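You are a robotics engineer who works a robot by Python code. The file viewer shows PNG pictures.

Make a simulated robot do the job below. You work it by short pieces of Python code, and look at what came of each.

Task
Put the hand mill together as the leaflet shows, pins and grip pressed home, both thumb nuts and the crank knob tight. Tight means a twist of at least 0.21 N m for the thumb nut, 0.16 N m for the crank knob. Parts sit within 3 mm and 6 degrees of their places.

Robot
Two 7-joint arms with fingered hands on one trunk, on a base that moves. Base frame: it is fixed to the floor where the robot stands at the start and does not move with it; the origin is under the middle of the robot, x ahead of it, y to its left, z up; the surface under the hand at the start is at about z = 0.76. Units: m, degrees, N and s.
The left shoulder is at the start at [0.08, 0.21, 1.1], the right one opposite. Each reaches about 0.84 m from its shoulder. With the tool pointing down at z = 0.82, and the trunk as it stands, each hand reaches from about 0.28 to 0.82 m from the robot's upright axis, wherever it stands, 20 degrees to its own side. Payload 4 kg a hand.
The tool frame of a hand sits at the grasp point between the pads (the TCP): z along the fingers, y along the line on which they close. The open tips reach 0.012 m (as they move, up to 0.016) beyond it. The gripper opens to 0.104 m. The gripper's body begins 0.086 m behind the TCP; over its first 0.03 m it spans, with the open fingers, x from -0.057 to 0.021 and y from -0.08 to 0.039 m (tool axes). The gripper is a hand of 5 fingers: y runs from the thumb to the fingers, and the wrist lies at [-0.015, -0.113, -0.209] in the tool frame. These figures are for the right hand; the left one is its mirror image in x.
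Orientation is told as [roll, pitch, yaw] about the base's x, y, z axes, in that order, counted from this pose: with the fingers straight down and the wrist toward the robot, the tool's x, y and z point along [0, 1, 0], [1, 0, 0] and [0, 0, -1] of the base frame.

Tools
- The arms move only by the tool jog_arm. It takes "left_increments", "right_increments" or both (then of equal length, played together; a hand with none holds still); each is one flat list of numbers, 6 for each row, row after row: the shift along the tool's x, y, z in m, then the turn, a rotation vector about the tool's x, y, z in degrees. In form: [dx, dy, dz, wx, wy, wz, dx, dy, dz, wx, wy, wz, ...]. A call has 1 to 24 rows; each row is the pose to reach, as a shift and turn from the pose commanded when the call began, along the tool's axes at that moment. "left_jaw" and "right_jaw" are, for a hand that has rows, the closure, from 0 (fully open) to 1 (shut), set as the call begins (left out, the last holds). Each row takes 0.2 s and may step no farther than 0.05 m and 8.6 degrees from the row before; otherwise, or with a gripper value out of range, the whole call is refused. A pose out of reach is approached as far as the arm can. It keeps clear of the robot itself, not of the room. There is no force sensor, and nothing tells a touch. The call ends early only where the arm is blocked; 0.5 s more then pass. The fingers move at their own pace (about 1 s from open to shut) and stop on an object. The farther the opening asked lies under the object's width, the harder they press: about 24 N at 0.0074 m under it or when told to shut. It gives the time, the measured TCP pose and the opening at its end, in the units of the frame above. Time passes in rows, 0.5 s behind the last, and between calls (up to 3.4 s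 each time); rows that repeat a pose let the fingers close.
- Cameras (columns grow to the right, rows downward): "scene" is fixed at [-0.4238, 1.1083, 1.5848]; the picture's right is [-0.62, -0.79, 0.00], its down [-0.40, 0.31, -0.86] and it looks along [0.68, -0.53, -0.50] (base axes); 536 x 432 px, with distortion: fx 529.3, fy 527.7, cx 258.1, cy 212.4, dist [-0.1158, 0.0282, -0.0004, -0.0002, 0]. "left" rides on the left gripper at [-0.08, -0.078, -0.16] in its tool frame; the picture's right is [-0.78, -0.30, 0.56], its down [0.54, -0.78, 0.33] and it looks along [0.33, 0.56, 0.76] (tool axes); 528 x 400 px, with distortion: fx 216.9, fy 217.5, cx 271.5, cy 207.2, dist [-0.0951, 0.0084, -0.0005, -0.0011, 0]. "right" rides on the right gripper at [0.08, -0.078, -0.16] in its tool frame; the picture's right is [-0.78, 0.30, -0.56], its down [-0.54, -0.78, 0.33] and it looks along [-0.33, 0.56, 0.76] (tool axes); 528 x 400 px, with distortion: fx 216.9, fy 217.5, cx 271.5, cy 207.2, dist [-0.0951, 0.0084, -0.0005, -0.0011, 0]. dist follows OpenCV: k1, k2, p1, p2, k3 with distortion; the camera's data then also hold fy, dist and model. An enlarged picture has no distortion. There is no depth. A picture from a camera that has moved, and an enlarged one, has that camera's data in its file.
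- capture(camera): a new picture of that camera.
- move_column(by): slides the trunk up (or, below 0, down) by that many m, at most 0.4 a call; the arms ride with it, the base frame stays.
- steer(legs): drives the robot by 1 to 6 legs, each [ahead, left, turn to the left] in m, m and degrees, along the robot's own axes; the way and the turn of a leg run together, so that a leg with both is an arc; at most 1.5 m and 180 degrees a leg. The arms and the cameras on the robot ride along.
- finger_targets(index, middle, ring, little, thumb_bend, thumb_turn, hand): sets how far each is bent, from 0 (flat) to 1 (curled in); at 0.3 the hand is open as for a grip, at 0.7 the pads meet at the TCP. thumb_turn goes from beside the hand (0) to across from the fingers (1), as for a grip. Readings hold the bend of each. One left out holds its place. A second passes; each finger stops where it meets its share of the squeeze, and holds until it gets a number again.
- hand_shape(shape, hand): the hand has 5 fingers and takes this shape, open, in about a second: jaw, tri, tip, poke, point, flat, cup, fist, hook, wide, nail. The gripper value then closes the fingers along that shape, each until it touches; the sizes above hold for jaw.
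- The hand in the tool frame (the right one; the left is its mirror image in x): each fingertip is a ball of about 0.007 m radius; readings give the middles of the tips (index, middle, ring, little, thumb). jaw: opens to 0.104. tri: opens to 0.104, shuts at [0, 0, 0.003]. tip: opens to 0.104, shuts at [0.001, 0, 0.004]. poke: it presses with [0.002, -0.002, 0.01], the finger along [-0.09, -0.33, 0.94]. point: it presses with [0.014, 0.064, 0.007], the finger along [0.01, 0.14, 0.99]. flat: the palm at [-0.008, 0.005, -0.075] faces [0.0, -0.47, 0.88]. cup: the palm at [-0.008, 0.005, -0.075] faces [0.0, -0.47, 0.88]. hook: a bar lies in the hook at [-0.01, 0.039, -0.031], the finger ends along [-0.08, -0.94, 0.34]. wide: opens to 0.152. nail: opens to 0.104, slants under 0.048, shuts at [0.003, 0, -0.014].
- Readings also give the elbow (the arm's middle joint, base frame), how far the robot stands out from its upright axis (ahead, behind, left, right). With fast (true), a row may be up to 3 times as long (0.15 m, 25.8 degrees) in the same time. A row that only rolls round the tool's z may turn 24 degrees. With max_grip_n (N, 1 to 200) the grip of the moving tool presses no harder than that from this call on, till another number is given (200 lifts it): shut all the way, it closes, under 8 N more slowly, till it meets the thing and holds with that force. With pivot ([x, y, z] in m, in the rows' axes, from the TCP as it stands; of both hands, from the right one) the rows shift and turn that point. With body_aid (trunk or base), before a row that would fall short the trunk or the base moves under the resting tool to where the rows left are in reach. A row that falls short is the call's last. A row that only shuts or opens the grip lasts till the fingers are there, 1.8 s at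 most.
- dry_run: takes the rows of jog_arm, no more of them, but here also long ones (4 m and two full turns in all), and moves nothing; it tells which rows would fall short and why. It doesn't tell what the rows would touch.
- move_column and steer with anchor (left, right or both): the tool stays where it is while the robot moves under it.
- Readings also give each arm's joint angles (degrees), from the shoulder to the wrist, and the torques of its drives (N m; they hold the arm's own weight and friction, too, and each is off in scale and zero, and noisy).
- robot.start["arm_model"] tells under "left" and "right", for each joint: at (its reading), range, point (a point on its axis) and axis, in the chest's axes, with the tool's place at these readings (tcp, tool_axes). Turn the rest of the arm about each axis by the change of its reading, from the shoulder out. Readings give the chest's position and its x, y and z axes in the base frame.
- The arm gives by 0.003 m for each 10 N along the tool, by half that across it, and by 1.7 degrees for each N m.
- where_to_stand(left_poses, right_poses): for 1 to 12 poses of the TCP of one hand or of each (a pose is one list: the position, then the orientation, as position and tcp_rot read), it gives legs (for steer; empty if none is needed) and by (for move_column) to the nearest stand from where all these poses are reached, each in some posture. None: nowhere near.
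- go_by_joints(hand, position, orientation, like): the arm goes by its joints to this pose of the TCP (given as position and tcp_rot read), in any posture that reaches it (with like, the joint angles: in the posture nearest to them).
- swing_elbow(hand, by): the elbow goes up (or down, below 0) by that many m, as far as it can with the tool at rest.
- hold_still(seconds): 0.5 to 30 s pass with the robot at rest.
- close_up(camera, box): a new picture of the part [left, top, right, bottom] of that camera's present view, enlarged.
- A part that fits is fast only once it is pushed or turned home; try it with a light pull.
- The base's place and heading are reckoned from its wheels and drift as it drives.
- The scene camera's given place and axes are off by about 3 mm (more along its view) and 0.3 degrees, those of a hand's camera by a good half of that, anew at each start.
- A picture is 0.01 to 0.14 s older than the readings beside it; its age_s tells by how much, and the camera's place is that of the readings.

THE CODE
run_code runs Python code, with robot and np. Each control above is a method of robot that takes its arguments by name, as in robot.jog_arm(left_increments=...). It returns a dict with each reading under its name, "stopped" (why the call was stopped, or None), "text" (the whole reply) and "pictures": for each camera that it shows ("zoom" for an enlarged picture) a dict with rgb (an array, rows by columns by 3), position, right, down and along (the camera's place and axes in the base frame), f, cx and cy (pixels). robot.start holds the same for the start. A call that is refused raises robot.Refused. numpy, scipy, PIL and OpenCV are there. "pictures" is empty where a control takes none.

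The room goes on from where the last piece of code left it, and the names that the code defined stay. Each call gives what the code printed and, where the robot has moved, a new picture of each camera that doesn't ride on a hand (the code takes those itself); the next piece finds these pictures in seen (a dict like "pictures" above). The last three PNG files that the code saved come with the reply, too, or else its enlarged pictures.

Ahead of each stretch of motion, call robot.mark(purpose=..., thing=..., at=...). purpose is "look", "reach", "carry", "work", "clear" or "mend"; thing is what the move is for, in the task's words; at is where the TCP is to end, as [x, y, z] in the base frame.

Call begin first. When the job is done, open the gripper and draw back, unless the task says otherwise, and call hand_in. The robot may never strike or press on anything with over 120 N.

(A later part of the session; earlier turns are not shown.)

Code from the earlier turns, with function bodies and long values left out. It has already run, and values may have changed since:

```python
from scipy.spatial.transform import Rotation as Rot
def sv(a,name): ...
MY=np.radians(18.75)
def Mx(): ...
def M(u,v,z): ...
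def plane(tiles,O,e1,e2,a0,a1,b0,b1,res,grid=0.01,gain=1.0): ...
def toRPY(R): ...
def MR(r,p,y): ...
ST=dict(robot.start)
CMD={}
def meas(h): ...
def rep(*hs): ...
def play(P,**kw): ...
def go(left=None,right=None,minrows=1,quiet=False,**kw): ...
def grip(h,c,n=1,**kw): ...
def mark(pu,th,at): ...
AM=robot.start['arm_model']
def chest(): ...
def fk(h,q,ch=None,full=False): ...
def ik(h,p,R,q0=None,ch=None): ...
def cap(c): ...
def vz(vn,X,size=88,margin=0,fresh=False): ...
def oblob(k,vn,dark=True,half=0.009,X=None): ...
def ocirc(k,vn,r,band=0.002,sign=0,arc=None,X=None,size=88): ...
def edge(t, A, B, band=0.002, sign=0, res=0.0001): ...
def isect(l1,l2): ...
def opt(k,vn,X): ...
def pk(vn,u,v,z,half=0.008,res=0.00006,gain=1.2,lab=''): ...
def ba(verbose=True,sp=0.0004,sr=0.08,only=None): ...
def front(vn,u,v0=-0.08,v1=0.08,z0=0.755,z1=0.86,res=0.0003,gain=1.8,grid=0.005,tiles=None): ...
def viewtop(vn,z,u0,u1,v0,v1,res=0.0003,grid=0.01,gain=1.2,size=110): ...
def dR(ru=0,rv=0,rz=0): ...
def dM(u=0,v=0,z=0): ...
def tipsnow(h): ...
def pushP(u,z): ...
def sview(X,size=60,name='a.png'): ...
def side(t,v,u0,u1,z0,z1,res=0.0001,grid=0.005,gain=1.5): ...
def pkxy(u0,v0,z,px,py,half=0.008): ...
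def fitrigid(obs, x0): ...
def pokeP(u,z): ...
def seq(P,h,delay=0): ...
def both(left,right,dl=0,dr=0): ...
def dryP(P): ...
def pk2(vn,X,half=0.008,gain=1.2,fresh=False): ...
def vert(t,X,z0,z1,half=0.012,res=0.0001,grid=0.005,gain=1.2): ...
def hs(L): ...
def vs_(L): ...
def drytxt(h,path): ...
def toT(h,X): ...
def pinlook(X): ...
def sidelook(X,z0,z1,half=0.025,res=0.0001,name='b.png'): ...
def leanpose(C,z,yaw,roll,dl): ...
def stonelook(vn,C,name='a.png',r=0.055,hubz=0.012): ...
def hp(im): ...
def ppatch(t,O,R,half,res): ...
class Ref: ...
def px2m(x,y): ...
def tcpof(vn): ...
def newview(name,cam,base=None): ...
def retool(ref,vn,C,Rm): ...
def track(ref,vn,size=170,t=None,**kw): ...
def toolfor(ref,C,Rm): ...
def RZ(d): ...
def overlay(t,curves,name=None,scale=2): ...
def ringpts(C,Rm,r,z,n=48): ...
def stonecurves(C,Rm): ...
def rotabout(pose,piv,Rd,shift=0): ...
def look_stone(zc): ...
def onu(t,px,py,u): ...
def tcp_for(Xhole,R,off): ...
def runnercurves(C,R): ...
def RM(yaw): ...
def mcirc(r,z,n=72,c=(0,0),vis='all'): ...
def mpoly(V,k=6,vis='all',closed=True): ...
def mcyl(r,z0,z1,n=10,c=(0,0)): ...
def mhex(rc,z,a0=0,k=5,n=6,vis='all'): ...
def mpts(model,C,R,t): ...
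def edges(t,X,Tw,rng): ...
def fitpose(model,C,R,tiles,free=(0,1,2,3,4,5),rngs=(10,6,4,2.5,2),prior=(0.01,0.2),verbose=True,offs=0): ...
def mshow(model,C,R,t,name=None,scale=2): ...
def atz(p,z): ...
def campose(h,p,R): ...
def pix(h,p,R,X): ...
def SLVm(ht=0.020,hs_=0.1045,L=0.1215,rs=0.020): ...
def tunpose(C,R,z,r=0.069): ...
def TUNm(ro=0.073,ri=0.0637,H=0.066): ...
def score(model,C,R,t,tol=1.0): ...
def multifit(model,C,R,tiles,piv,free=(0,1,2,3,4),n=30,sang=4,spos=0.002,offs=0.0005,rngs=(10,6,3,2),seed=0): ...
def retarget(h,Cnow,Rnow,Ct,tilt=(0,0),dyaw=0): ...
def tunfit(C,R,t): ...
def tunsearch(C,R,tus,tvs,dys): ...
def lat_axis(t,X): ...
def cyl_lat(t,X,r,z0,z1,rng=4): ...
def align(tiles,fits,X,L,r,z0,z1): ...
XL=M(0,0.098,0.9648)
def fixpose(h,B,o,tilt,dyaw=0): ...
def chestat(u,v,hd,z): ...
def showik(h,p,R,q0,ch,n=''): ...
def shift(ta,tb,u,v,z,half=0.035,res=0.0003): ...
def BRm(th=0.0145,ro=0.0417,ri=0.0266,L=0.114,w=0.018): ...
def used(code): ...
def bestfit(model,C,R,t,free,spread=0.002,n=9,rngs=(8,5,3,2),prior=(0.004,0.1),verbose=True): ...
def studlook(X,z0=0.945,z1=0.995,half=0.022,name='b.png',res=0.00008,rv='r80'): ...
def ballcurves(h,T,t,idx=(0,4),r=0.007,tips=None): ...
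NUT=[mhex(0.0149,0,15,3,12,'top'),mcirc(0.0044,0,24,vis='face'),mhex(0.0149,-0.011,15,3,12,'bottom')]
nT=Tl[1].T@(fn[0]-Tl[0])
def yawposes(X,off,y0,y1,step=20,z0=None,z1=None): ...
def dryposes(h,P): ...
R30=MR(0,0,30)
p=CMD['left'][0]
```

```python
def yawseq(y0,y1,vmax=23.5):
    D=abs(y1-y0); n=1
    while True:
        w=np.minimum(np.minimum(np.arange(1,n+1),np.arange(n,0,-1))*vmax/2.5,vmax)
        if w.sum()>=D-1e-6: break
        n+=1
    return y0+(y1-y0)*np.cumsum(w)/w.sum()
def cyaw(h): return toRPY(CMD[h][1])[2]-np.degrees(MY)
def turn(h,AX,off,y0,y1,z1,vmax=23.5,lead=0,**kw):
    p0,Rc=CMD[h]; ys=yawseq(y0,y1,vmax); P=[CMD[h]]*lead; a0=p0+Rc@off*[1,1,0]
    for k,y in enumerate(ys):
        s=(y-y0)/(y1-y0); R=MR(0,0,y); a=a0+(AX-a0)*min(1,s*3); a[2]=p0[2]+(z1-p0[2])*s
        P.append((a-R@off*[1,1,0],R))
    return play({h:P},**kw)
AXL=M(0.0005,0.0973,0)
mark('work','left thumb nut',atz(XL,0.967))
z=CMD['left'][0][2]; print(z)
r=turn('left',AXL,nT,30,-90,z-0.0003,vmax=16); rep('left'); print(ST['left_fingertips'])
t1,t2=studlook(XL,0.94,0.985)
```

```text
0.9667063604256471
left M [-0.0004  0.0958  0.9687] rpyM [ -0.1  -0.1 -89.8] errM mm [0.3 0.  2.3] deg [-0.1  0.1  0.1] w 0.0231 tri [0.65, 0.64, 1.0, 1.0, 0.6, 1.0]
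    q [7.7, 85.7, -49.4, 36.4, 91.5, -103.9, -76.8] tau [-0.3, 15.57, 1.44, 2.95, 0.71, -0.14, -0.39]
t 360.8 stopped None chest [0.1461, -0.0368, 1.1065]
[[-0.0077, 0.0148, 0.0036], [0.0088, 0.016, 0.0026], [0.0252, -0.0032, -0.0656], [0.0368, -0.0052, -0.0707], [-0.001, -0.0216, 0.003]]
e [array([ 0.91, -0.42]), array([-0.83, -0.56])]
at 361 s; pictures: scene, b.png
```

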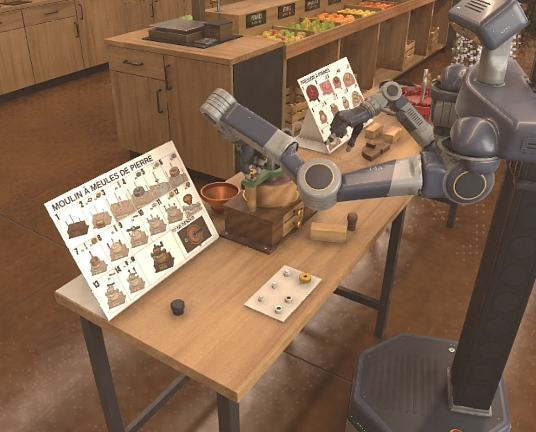

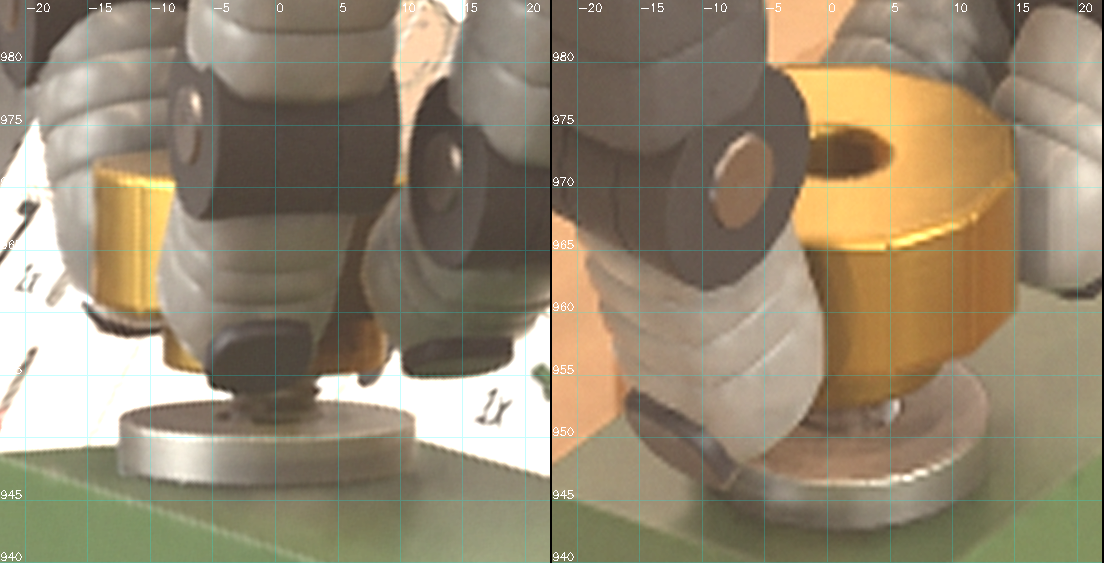

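```python
def stroke(h,AX,off,ya,yb,z,pitch=0.00125,force=10,jopen=0.57,vmax=23.5):
    r=turn(h,AX,off,cyaw(h),ya,z,lead=1,**{h+'_jaw':jopen})
    if r['stopped']: return r
    r=turn(h,AX,off,ya,yb,z-pitch*abs(yb-ya)/360,vmax=vmax,lead=1,max_grip_n=force,**{h+'_jaw':1.0})
    p,R=meas(h); print('t',ST['t'],'z',p[2].round(4),'err',((p-CMD[h][0])@Mx()*1e3).round(1),'yaw',round(toRPY(R)[2]-np.degrees(MY),1),'w',ST[h+'_width'],'tau',ST[h+'_joint torques'][4:],'tips',[ST[h+'_fingertips'][i][:2] for i in (0,1,4)])
    return r
zc=0.9685
r=stroke('left',AXL,nT,90,-90,zc); zc-=0.000625
t1,t2=studlook(XL,0.94,0.985)
```

```text
t 368.2 z 0.968 err [-1.1  0.3  0.1] yaw -89.8 w 0.0205 tau [1.3, -0.49, -0.18] tips [[-0.009, 0.0129], [0.0079, 0.0157], [0.0003, -0.0199]]
e [array([ 0.91, -0.42]), array([-0.83, -0.56])]
at 368 s; pictures: scene, b.png
```

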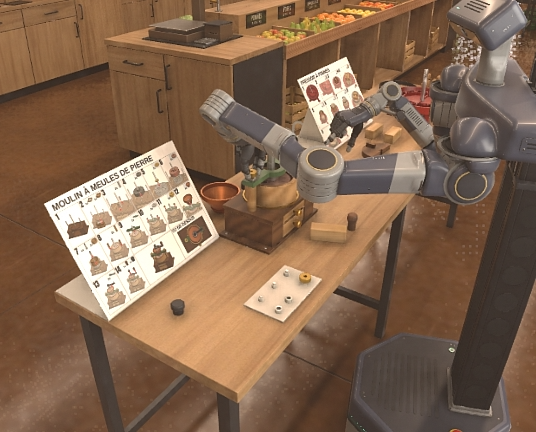

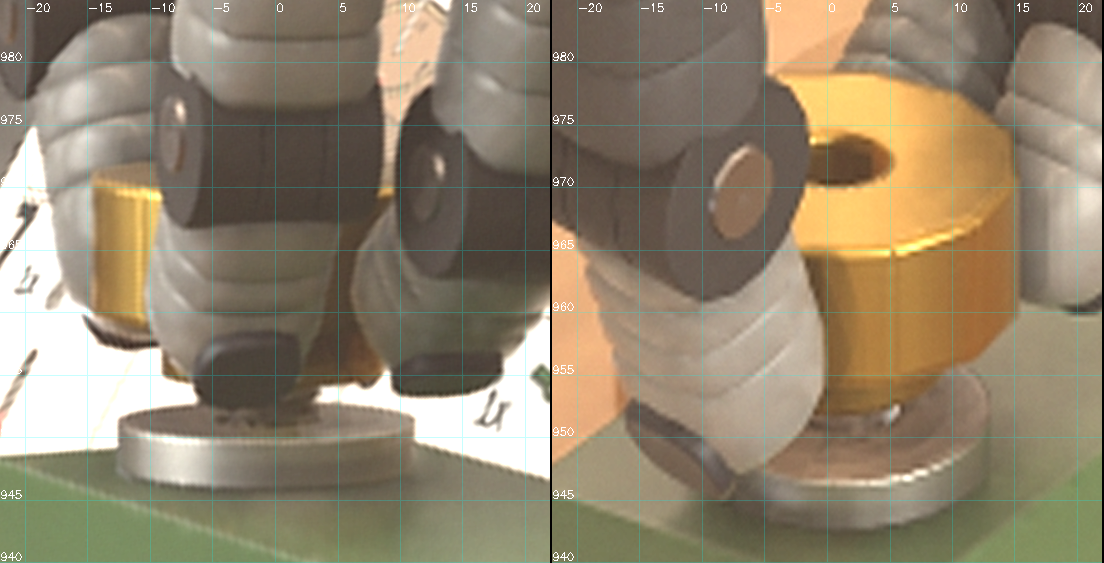

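```python
NTOP=[mhex(0.0149,0,15,3,12,'top'),mcirc(0.0044,0,24,vis='face')]
def nutz(X,zg,yg=0,ret=False):
    t=sview(atz(X,zg),25,None); best=None
    for dz in (-0.0007,0,0.0007):
        for y in (0,10,20):
            f=fitpose(NTOP,atz(X,zg+dz)+dM(-0.0005,-0.0003,0),RM(yg+y),[t],free=(2,5),rngs=(6,4,2),verbose=False,prior=(0.003,0.5)); s=score(NTOP,*f,t)
            if best is None or s>best[0]: best=(s,f)
    f=best[1]; x=Mx().T@f[1][:,0]; y=(np.degrees(np.arctan2(x[1],x[0]))+15)%30-15
    print('   nut top',round(f[0][2]*1e3,2),'flat yaw',round(y,1),'score',round(best[0],2))
    return (f[0][2],y,mshow(NTOP,*f,t,None,1)) if ret else (f[0][2],y)
zn,_=nutz(XL,0.9722)
zc=0.9695
for i in range(4):
    r=stroke('left',AXL,nT,90,-90,zc); zc-=0.000625
    if r['stopped']: break
    zn,_=nutz(XL,zn-0.0006)
t1,t2=studlook(XL,0.94,0.985)
```

```text
nut top 972.15 flat yaw 1.5 score 0.49
t 376.0 z 0.9691 err [-1.1 -0.   0.2] yaw -90.0 w 0.0218 tau [1.38, 0.22, -0.36] tips [[-0.0072, 0.0154], [0.0092, 0.0159], [-0.0008, -0.0213]]
   nut top 971.56 flat yaw -13.1 score 0.48
t 383.3 z 0.9691 err [0.2 0.2 0.8] yaw -90.0 w 0.0197 tau [1.2, -0.1, -0.22] tips [[-0.009, 0.0156], [0.0084, 0.0158], [-0.0013, -0.02]]
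   nut top 970.97 flat yaw 11.6 score 0.51
t 390.5 z 0.9677 err [-1.1 -0.   0.1] yaw -90.0 w 0.0218 tau [1.32, -0.2, -0.21] tips [[-0.0089, 0.0148], [0.0094, 0.0172], [0.0002, -0.0208]]
   nut top 970.32 flat yaw -3.5 score 0.55
t 397.9 z 0.9683 err [1.7 1.5 1.3] yaw -90.0 w 0.0201 tau [1.99, -0.45, -0.2] tips [[-0.008, 0.0164], [0.0089, 0.018], [-0.0002, -0.0196]]
   nut top 969.7 flat yaw 14.9 score 0.54
e [array([ 0.91, -0.42]), array([-0.83, -0.56])]
at 398 s; pictures: scene, b.png
```

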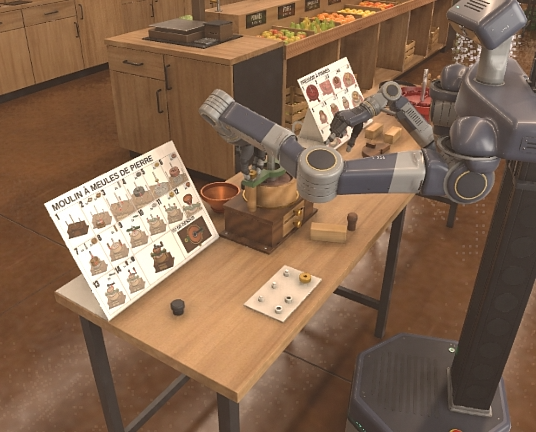

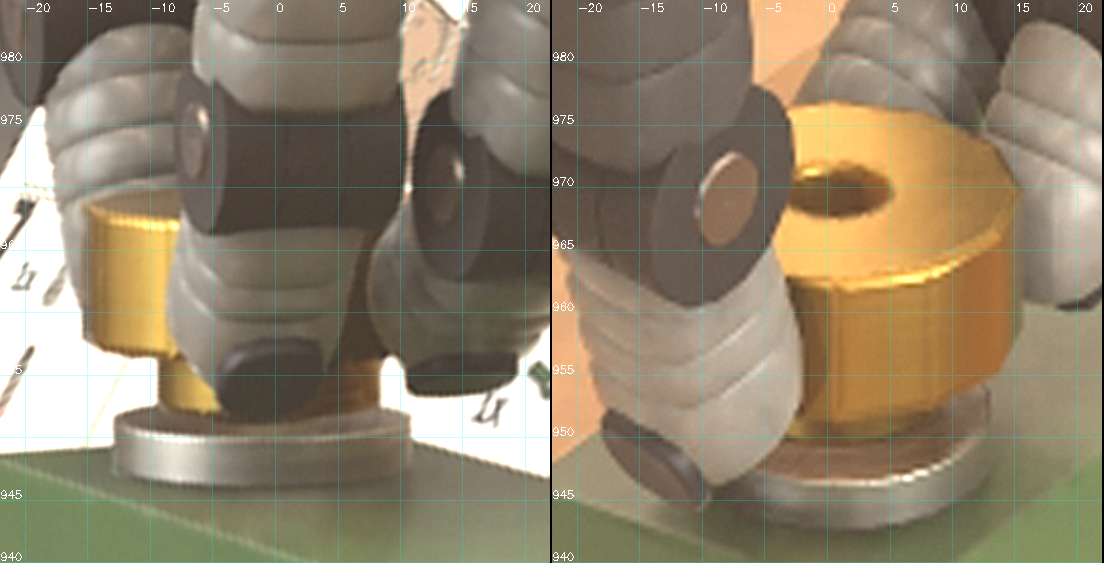

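```python
zc=0.9665
r=stroke('left',AXL,nT,90,-90,zc); zc-=0.000625
zn,_=nutz(XL,zn-0.0006)
t1,t2=studlook(XL,0.945,0.975,0.018,res=0.00005)
```

```text
t 405.4 z 0.9658 err [ 1.9  0.2 -0.1] yaw -90.4 w 0.0208 tau [1.69, -1.39, -0.03] tips [[-0.0079, 0.0156], [0.0093, 0.0154], [0.0001, -0.0215]]
   nut top 969.08 flat yaw -14.1 score 0.6
e [array([ 0.91, -0.42]), array([-0.83, -0.56])]
at 405 s; pictures: scene, b.png
```

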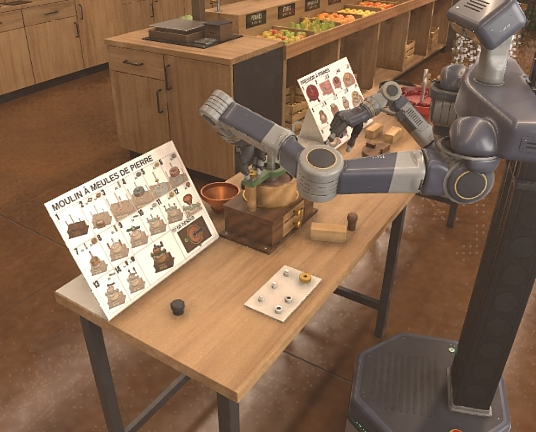

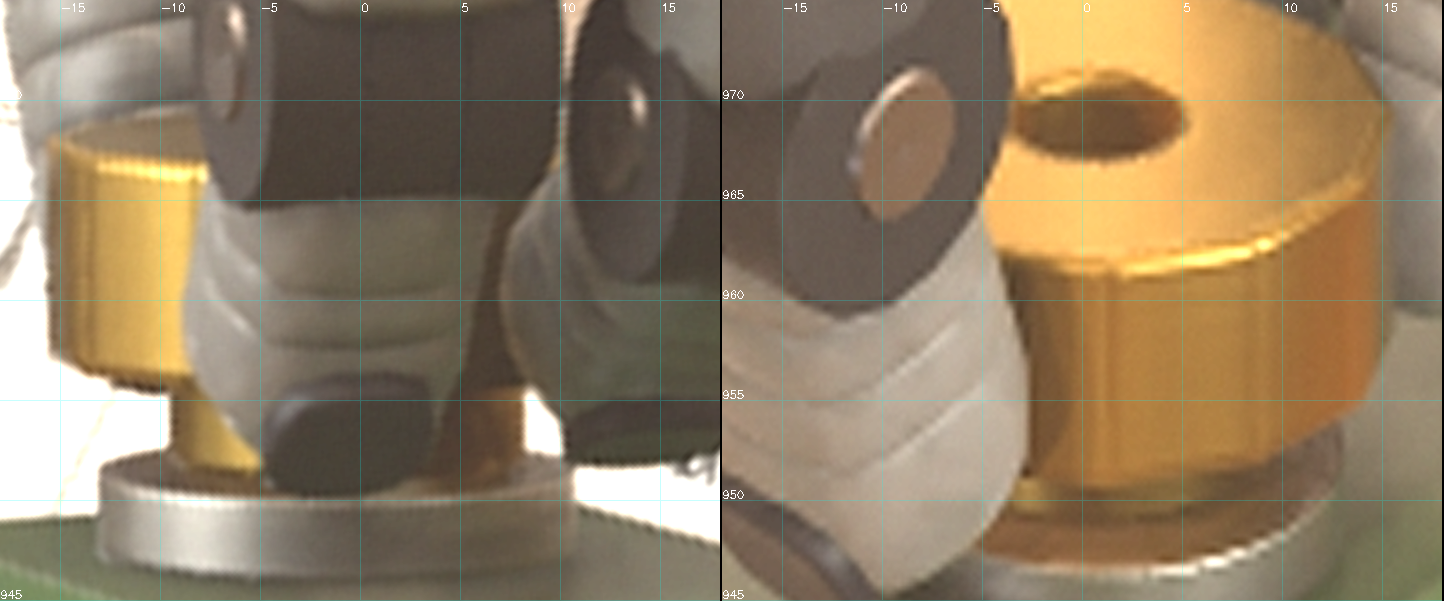

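```python
def tq(h):
    p,R=meas(h); er=np.degrees(Rot.from_matrix(R@CMD[h][1].T).as_rotvec())
    print('  yaw',round(cyaw(h),1),'err',((p-CMD[h][0])@Mx()*1e3).round(1),'yawerr',er[2].round(2),'w',ST[h+'_width'],'tau',ST[h+'_joint torques'][4:],'tips',[ST[h+'_fingertips'][i] for i in (0,1,4)])
zc=0.9660
r=turn('left',AXL,nT,cyaw('left'),90,zc,lead=1,left_jaw=0.57); tq('left'); nutz(XL,zn)
r=turn('left',AXL,nT,90,0,zc-0.0003,vmax=18,lead=1,left_jaw=1.0,max_grip_n=200); tq('left')
zn,y,im=nutz(XL,zn-0.0003,ret=True); sv(im,'a.png')
```

```text
yaw 90.0 err [-1.1 -1.2  0.7] yawerr 0.05 w 0.0443 tau [-0.52, -0.58, -0.24] tips [[-0.0092, 0.0285, 0.0046], [0.0092, 0.0286, 0.0043], [-0.0006, -0.0313, 0.0032]]
   nut top 969.09 flat yaw -10.5 score 0.77
  yaw 0.0 err [-1.4  1.   0. ] yawerr -0.35 w 0.0193 tau [-0.25, 1.33, -0.13] tips [[-0.0076, 0.0155, 0.0045], [0.0087, 0.0144, 0.0026], [-0.0005, -0.0193, 0.0028]]
   nut top 968.84 flat yaw -10.4 score 0.65
at 412 s; pictures: scene, a.png
```

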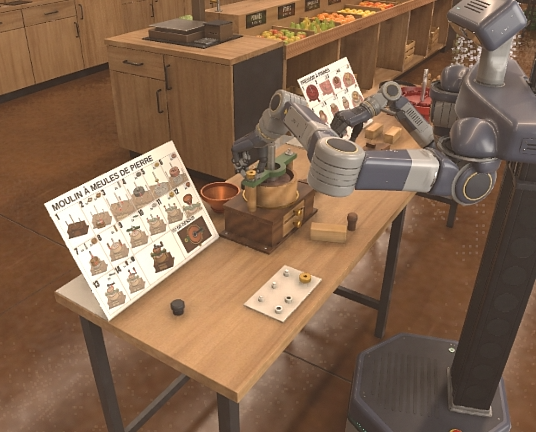

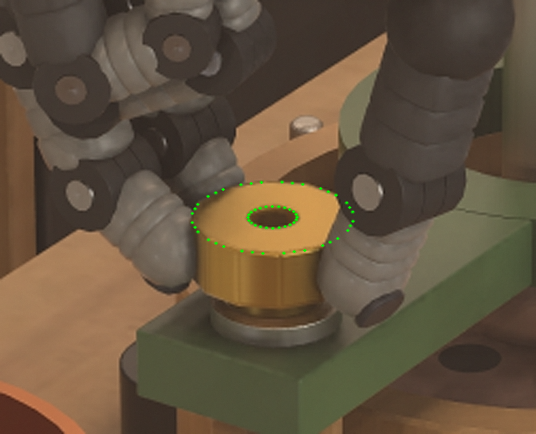

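```python
r=turn('left',AXL,nT,0,-90,zc-0.0006,vmax=18); tq('left')
zn,y,im=nutz(XL,zn-0.0003,ret=True); sv(im,'a.png')
t1,t2=studlook(XL,0.945,0.975,0.018,res=0.00005)
```

```text
yaw -90.0 err [1.4 1.3 1. ] yawerr -0.05 w 0.0186 tau [1.98, -1.32, -0.14] tips [[-0.0076, 0.0155, 0.0045], [0.0087, 0.0144, 0.0026], [-0.0005, -0.0193, 0.0028]]
   nut top 968.51 flat yaw -5.5 score 0.63
e [array([ 0.91, -0.42]), array([-0.83, -0.56])]
at 414 s; pictures: scene, a.png, b.png
```

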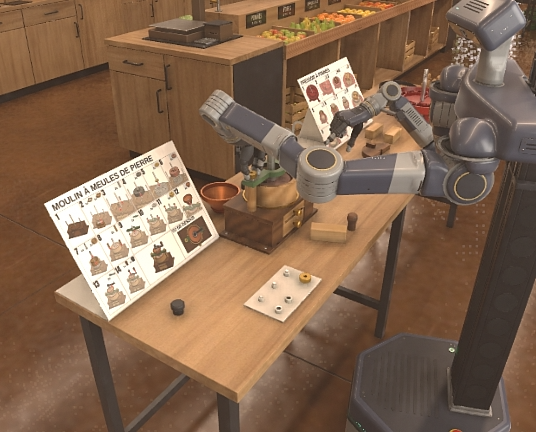

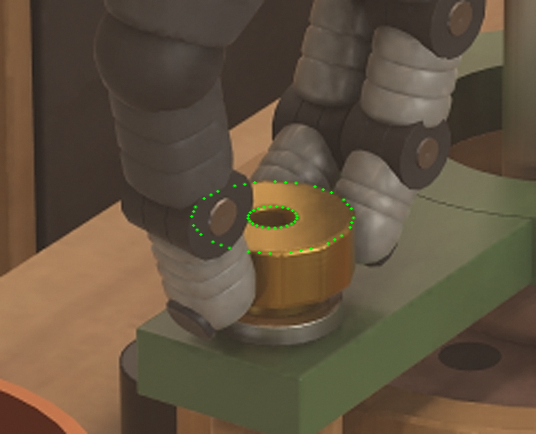

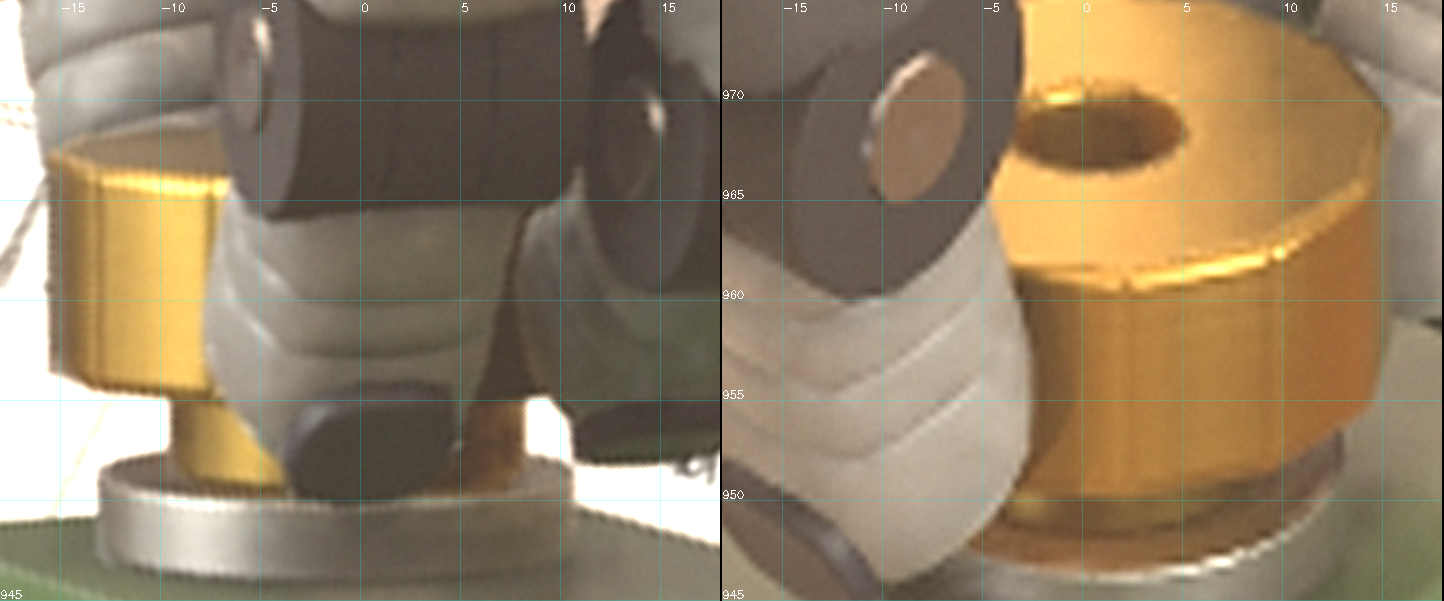

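```python
zc=0.9655
r=turn('left',AXL,nT,cyaw('left'),84,zc,lead=1,left_jaw=0.57); tq('left'); nutz(XL,zn)
r=turn('left',AXL,nT,84,24,zc-0.0002,vmax=14,lead=1,left_jaw=1.0,max_grip_n=200); tq('left')
zn,y,im=nutz(XL,zn-0.0002,ret=True); sv(im,'a.png')
```

```text
yaw 84.0 err [-0.5 -1.9  0.2] yawerr -0.15 w 0.0443 tau [-0.54, -0.53, -0.33] tips [[-0.009, 0.0288, 0.0037], [0.0088, 0.0292, 0.0042], [-0.0001, -0.0298, 0.003]]
   nut top 968.56 flat yaw -10.7 score 0.62
  yaw 24.0 err [-2.4 -0.5  0.5] yawerr 0.15 w 0.0202 tau [-1.13, 0.78, -0.21] tips [[-0.0083, 0.0173, 0.0039], [0.0102, 0.0157, 0.0026], [-0.0029, -0.0179, 0.0026]]
   nut top 968.43 flat yaw -10.0 score 0.67
at 420 s; pictures: scene, a.png
```

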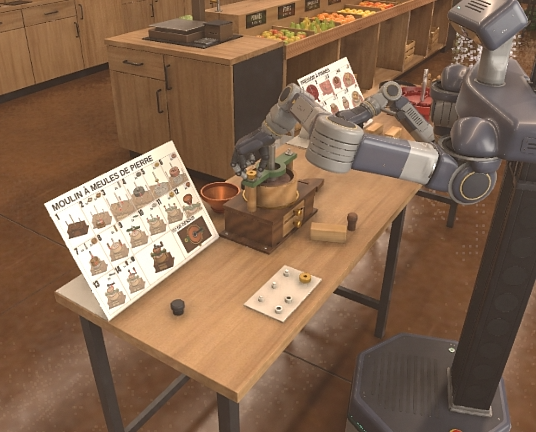

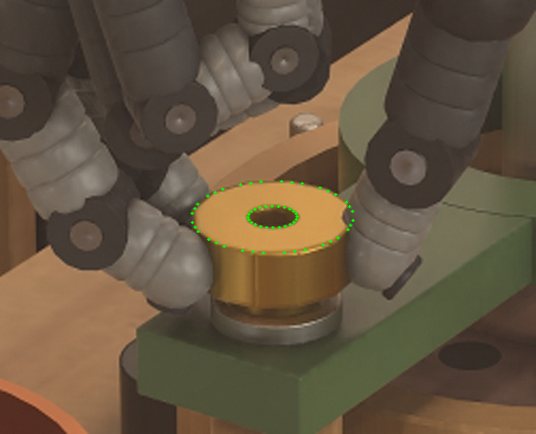

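```python
def nutyaw(h,X,zn,model=None,sym=30,show=False):
    model=model or NUT; newview('nx',h); t=vz('nx',atz(X,zn),80,fresh=True); best=None
    for y in np.arange(0,sym,sym/5):
        for d in ((0,0),(0.0012,0),(-0.0012,0),(0,0.0012),(0,-0.0012)):
            f=fitpose(model,atz(X,zn)+dM(*d,0),RM(y),[t],free=(0,1,5),rngs=(7,4,2),verbose=False,prior=(0.003,0.5)); s=score(model,*f,t,0.8)
            if best is None or s>best[0]: best=(s,f)
    f=best[1]; x=Mx().T@f[1][:,0]; y=(np.degrees(np.arctan2(x[1],x[0]))+sym/2)%sym-sym/2; T=tcpof('nx')
    print('   nut yaw',round(y,1),'rel hand',round((y-cyaw(h)+sym/2)%sym-sym/2,1),'score',round(best[0],2),'tool',(T[1].T@(f[0]-T[0])*1e3).round(1))
    return y,mshow(model,*f,t,None,1)
ims_=[nutyaw('left',XL,0.9683)[1]]
r=turn('left',AXL,nT,24,4,zc-0.0003,vmax=12); tq('left'); ims_.append(nutyaw('left',XL,0.9683)[1]); nutz(XL,zn)
sv(hs(ims_),'a.png')
```

```text
nut yaw -5.5 rel hand 0.5 score 0.15 tool [ 2.1  1.2 -5.2]
  yaw 4.0 err [-2.2 -0.2  0.7] yawerr -0.15 w 0.0198 tau [-0.85, 0.85, -0.33] tips [[-0.0083, 0.0173, 0.0039], [0.0102, 0.0157, 0.0026], [-0.0026, -0.0183, 0.0033]]
   nut yaw -12.9 rel hand 13.1 score 0.43 tool [-0. -0. -4.]
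   nut top 968.36 flat yaw -7.6 score 0.64
at 421 s; pictures: scene, a.png
```

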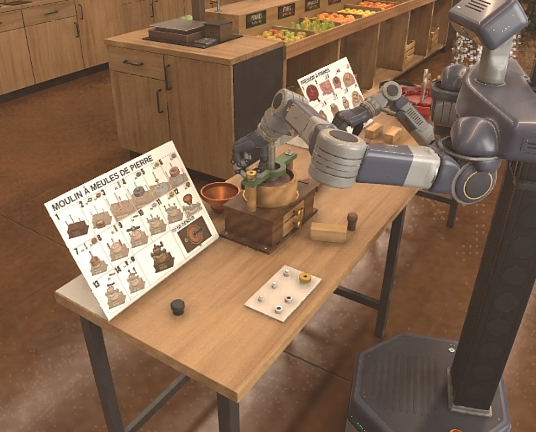

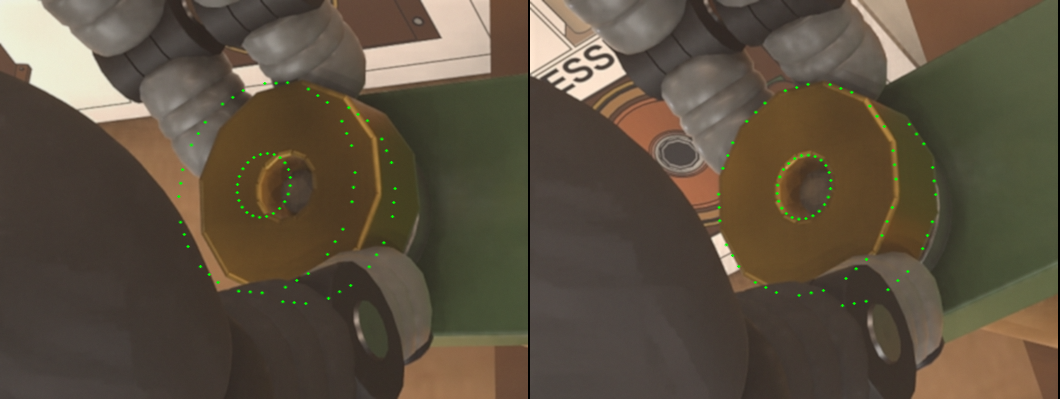

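```python
def handpic(h,off=(0,0,-0.003),size=70):
    newview('nx',h); T=tcpof('nx'); C=T[0]+T[1]@np.array(off); t=vz('nx',C,size,fresh=True)
    return plane([t],C,-T[1][:,0],T[1][:,1],-0.025,0.025,-0.025,0.025,0.0001,0.005,1.6)
ims_=[handpic('left')]
r=turn('left',AXL,nT,4,-36,zc-0.0004,vmax=12); tq('left'); ims_.append(handpic('left')); nutz(XL,zn)
sv(hs(ims_),'a.png')
```

```text
yaw -36.0 err [-0.9  0.8  0.7] yawerr 0.05 w 0.0203 tau [0.39, 1.23, -0.38] tips [[-0.0077, 0.0174, 0.0026], [0.0107, 0.0167, 0.0031], [-0.0013, -0.0178, 0.0033]]
   nut top 968.21 flat yaw -5.5 score 0.52
at 423 s; pictures: scene, a.png
```

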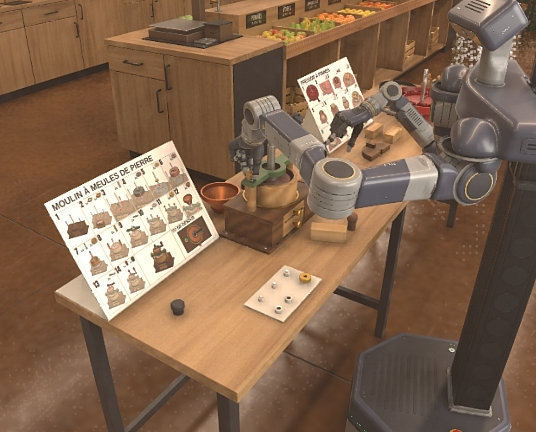

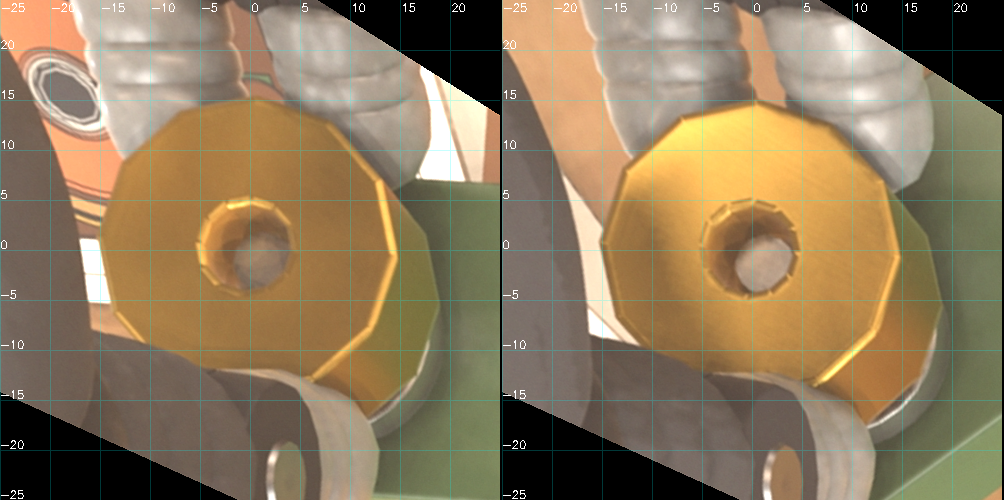

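```python
ims_=[ims_[-1]]
r=turn('left',AXL,nT,-36,-86,zc-0.0006,vmax=12); tq('left'); ims_.append(handpic('left')); zn,_=nutz(XL,0.9681)
sv(hs(ims_),'a.png')
t1,t2=studlook(XL,0.945,0.975,0.018,res=0.00005)
```

```text
yaw -86.0 err [-1.   0.9  1.2] yawerr 0.35 w 0.0198 tau [1.45, 0.63, -0.68] tips [[-0.0091, 0.0146, 0.0034], [0.0084, 0.0166, 0.0035], [-0.0029, -0.018, 0.0035]]
   nut top 968.15 flat yaw -13.2 score 0.38
e [array([ 0.91, -0.42]), array([-0.83, -0.56])]
at 424 s; pictures: scene, a.png, b.png
```

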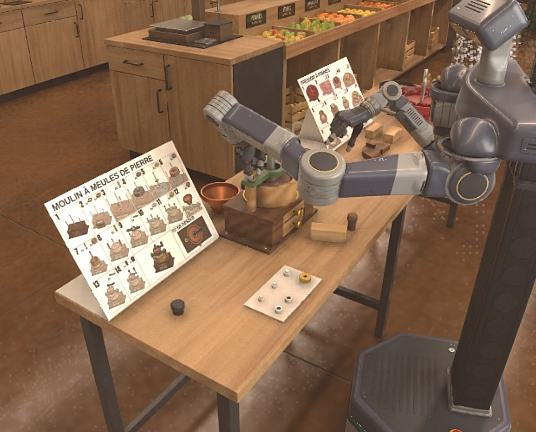

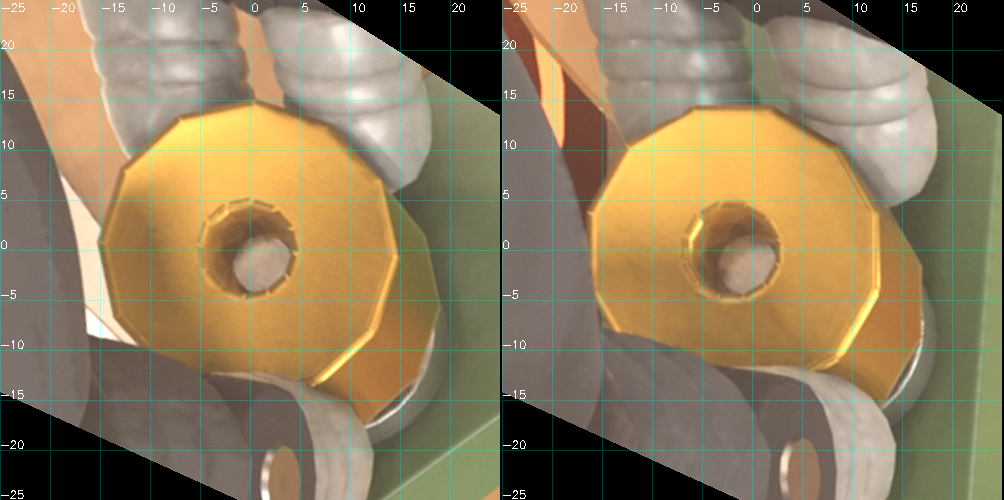

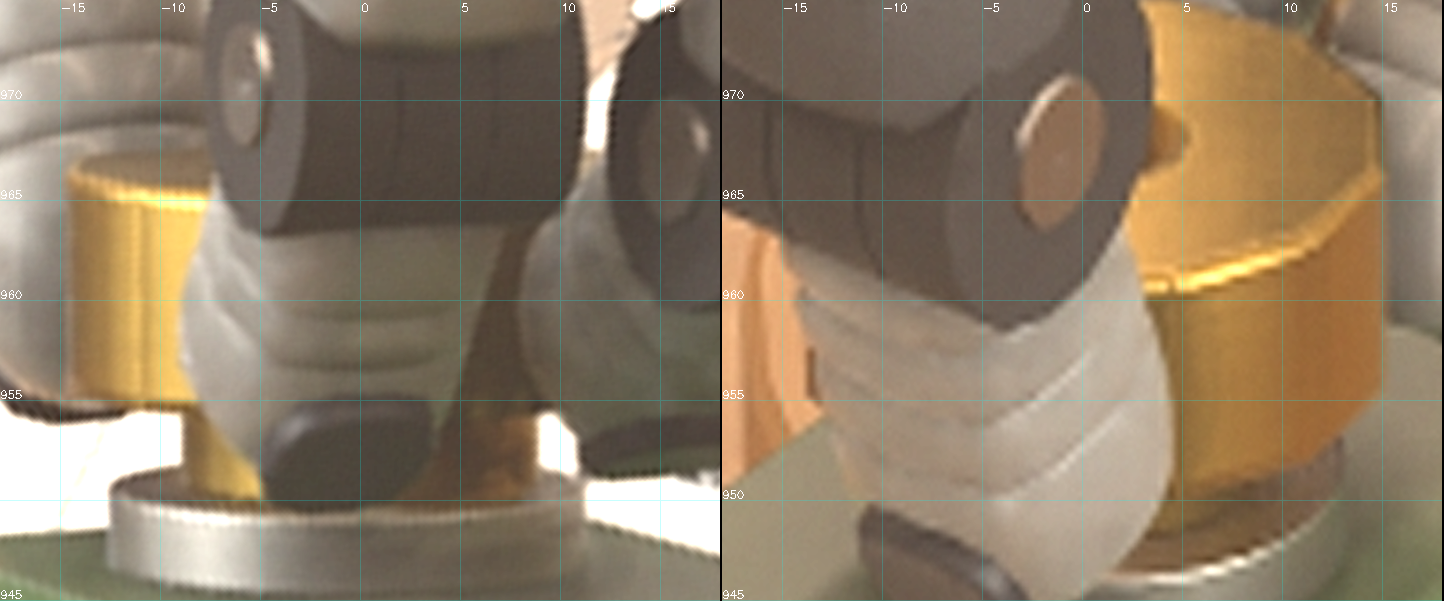

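```python
rep('left'); tq('left')
print([ (j['range']) for j in AM['left']['joints']] if isinstance(AM['left'],dict) and 'joints' in AM['left'] else AM['left'])
z,y,im=nutz(XL,0.9682,ret=True); sv(im,'a.png')
```

```text
left M [-0.0016  0.0967  0.9661] rpyM [ -0.1   0.  -85.6] errM mm [-1.   0.9  1.2] deg [-0.   0.1  0.3] w 0.0198 tri [0.64, 0.63, 1.0, 1.0, 0.62, 1.0]
    q [13.7, 91.3, -72.0, 40.8, 113.2, -93.3, -73.6] tau [-1.17, 16.8, 4.05, 1.9, 1.45, 0.63, -0.68]
t 424.2 stopped None chest [0.1473, -0.0367, 1.1044]
  yaw -86.0 err [-1.   0.9  1.2] yawerr 0.35 w 0.0198 tau [1.45, 0.63, -0.68] tips [[-0.0091, 0.0146, 0.0034], [0.0084, 0.0166, 0.0035], [-0.0029, -0.018, 0.0035]]
{'at': [64.92, 89.49, -28.32, 87.4, 71.8, -115.4, 9.72], 'range': [[-107.0, 107.0], [-66.0, 124.0], [-147.0, 147.0], [2.0, 147.0], [-164.0, 164.0], [-115.0, 115.0], [-172.0, 172.0]], 'point': [[0.0767, 0.2081, 0.0706], [0.0769, 0.2083, 0.0006], [0.115, 0.2898, 0.0001], [0.1954, 0.4839, -0.0189], [0.2305, 0.4508, 0.0665], [0.3222, 0.4194, 0.2461], [0.3645, 0.4194, 0.1903]], 'axis': [[-0.0028, -0.0016, 1.0], [0.9057, -0.4239, 0.0019], [-0.4239, -0.9057, 0.0063], [0.7968, -0.3763, -0.4727], [-0.4493, 0.1541, -0.88], [-0.1349, -0.9854, -0.1037], [-0.605, -0.001, 0.7962]], 'slides': [False, False, False, False, False, False, False], 'tcp': [0.4365, 0.4046, 0.0373], 'tool_axes': [[0.0006, 1.0, 0.0016], [1.0, -0.0006, 0.004], [0.004, 0.0016, -1.0]]}
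   nut top 968.08 flat yaw 14.7 score 0.41
at 424 s; pictures: a.png
```

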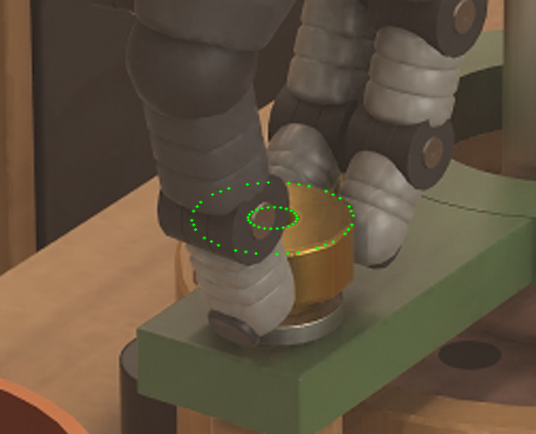

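```python
z=CMD['left'][0][2]
P=[(atz(AXL,z)-MR(0,0,y)@nT*[1,1,0],MR(0,0,y)) for y in (-92,-98,-104,-110,-116,-122,-130)]
print(dryposes('left',P))
sv(handpic('left'),'b.png')
```

```text
left hand would fall short: row 6, 7 (row 6: joint 4, 5, 6 at its end (1 is at the shoulder); short by 0.001 m and 4.0 degrees; no clear posture reaches the last pose from here; it does with the base 0.1 m ahead and 0.0 to the left; it does with the tool turned by [28.0, -11.0, 0.0] degrees about the base axes; with body_aid the
at 424 s; pictures: scene, b.png
```

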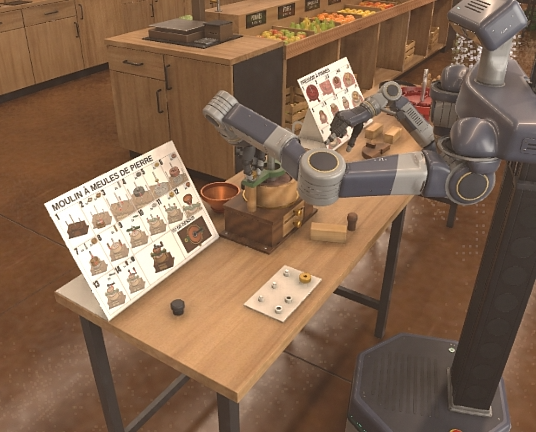

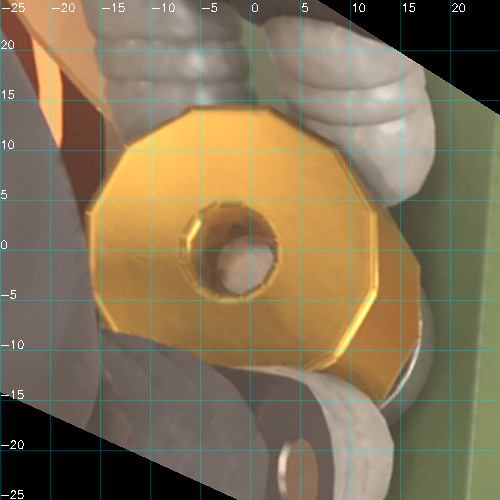

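```python
mark('work','left thumb nut',atz(AXL,0.9649))
r=turn('left',AXL,nT,-86,-106,0.9649,vmax=10,max_grip_n=200); tq('left'); print(ST['left_joint torques'])
z,y,im=nutz(XL,0.9681,ret=True); sv(im,'a.png'); sv(handpic('left'),'b.png')
```

```text
yaw -106.0 err [-1.   2.6  0.3] yawerr 0.95 w 0.0203 tau [1.46, 0.42, -0.84] tips [[-0.008, 0.0165, 0.0027], [0.0104, 0.0164, 0.0025], [-0.0029, -0.0174, 0.0024]]
[-0.97, 18.76, 2.22, 2.17, 1.46, 0.42, -0.84]
   nut top 968.08 flat yaw -9.2 score 0.61
at 425 s; pictures: scene, a.png, b.png
```

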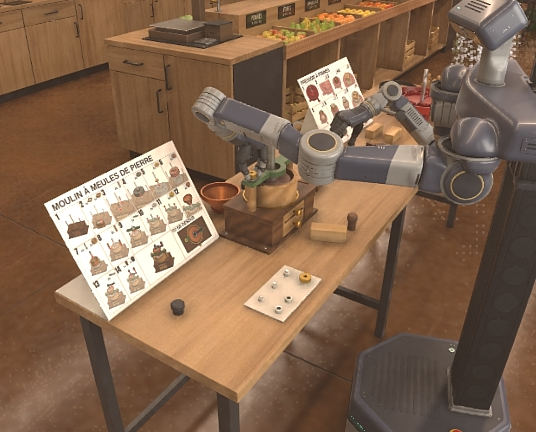

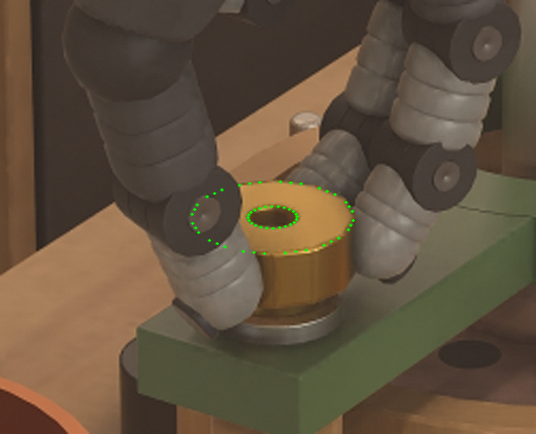

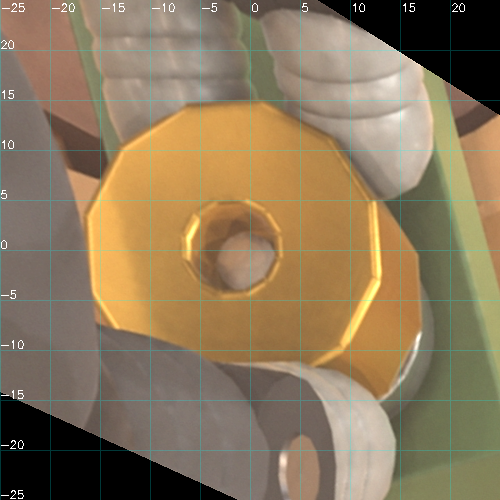

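```python
tauA=np.array(ST['left_joint torques']); qA=np.array(ST['left_joint angles']); pA,RA=meas('left')
mark('work','left thumb nut',atz(AXL,0.9649))
r=grip('left',0.57); tq('left')
tauB=np.array(ST['left_joint torques']); qB=np.array(ST['left_joint angles']); pB,RB=meas('left')
print(tauA-tauB, qA-qB, np.degrees(Rot.from_matrix(RA@RB.T).as_rotvec()), (pA-pB)*1e3)
z,y,im=nutz(XL,0.9681,ret=True); sv(im,'a.png'); sv(handpic('left'),'b.png')
```

```text
left M [0.0003 0.097  0.9646] rpyM [  -0.5    0.2 -106. ] errM mm [ 1.3  0.8 -0.3] deg [0.3 0.4 0.1] w 0.0453 tri [0.53, 0.53, 0.96, 0.96, 0.52, 1.0]
    q [0.9, 94.3, -72.4, 17.9, 111.3, -108.8, -99.0] tau [0.97, 17.62, 1.71, 1.97, 0.9, -0.43, -0.29]
t 426.9 stopped None chest [0.1453, -0.0356, 1.1039]
    tips [[-0.0088, 0.0291, 0.0046], [0.008, 0.0291, 0.0046], [0.0251, -0.0071, -0.056], [0.0364, -0.0081, -0.0619], [0.0004, -0.0306, 0.0022]]
  yaw -106.0 err [ 1.3  0.8 -0.3] yawerr 0.05 w 0.0453 tau [0.9, -0.43, -0.29] tips [[-0.0088, 0.0291, 0.0046], [0.008, 0.0291, 0.0046], [0.0004, -0.0306, 0.0022]]
[-1.94  1.14  0.51  0.2   0.56  0.85 -0.55] [ 0.6 -0.2  0.2  0.8  0.2  0.4  0.9] [-0.2053  0.0885  0.9002] [-2.8  1.   0.6]
   nut top 968.13 flat yaw -6.1 score 0.73
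at 427 s; pictures: scene, a.png, b.png
```

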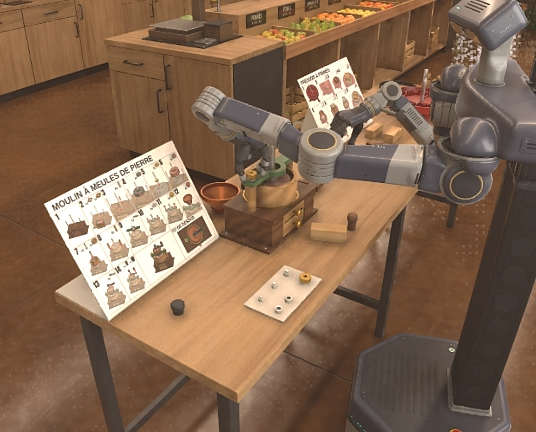

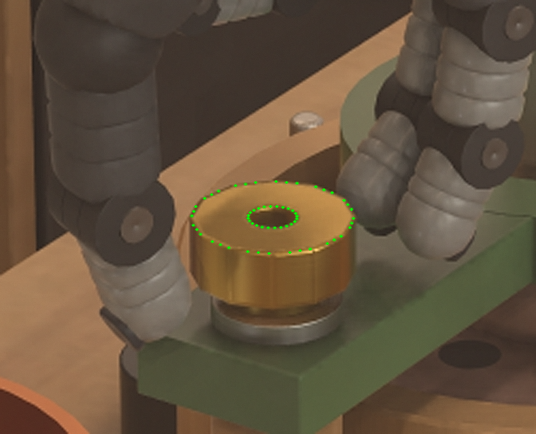

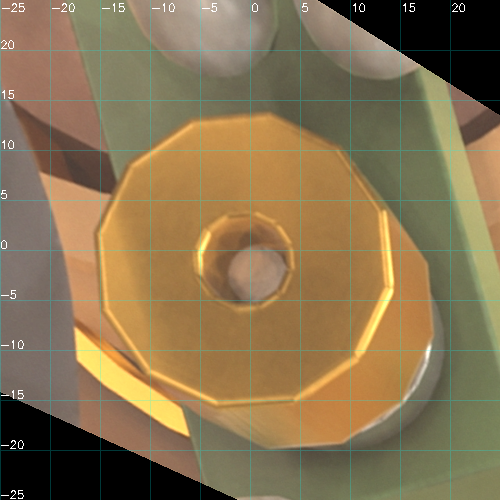

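```python
def wrench(h,dtau,q,Xp,w=None):
    X,Rt,pts,ax=fk(h,q,None,True)
    J=np.array([np.r_[np.cross(a,Xp-p),a] for p,a in zip(pts,ax)])
    w=np.array([1/0.6,1/0.6,1/0.4,1/0.4,1/0.08,1/0.08,1/0.06]) if w is None else w
    s,*_=np.linalg.lstsq(J*w[:,None],np.array(dtau)*w,rcond=None)
    cov=np.linalg.inv((J*w[:,None]).T@(J*w[:,None]))
    print('F',(s[:3]@Mx()).round(1),'T',(s[3:]@Mx()).round(2),'sd',np.sqrt(np.diag(cov)).round(2),'res',(J@s-dtau).round(2)); return s
wrench('left',tauA-tauB,qB,atz(XL,0.962))
```

```text
F [13.8 -0.9  2.2] T [-0.13  1.91 -1.34] sd [6.78 3.31 1.47 0.6  1.44 0.72] res [-0.03 -0.09  0.25  0.   -0.01 -0.    0.  ]
at 427 s; pictures: none, as the robot has not moved
```

```python
mark('work','left thumb nut',atz(AXL,0.9649))
nT=np.array([0.0008,-0.0012,-0.0033])
r=turn('left',AXL,nT,-106,36,0.9649); tq('left'); tau0=np.array(ST['left_joint torques'])
r=turn('left',AXL,nT,36,12,0.9649,vmax=10,lead=1,left_jaw=1.0,max_grip_n=200); tq('left')
tauA=np.array(ST['left_joint torques']); qA=np.array(ST['left_joint angles']); pA,RA=meas('left'); print(tauA,qA)
z,y,im=nutz(XL,0.9681,ret=True); sv(im,'a.png'); sv(handpic('left'),'b.png')
```

```text
yaw 36.0 err [-1.7 -0.4 -0.1] yawerr -0.15 w 0.0453 tau [-0.55, -0.23, -0.31] tips [[-0.0088, 0.0291, 0.0046], [0.008, 0.0291, 0.0046], [0.0004, -0.0306, 0.0022]]
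  yaw 12.0 err [-0.6  2.  -0.4] yawerr -0.05 w 0.0171 tau [0.02, 1.43, -0.32] tips [[-0.008, 0.0166, 0.0049], [0.0094, 0.0132, 0.0036], [-0.0048, -0.0187, 0.0031]]
[-1.54 12.82  6.45  0.77  0.02  1.43 -0.32] [ 24.1 102.9 -90.2  84.3  71.7 -70.2  58.6]
   nut top 968.19 flat yaw -4.3 score 0.68
at 432 s; pictures: scene, a.png, b.png
```

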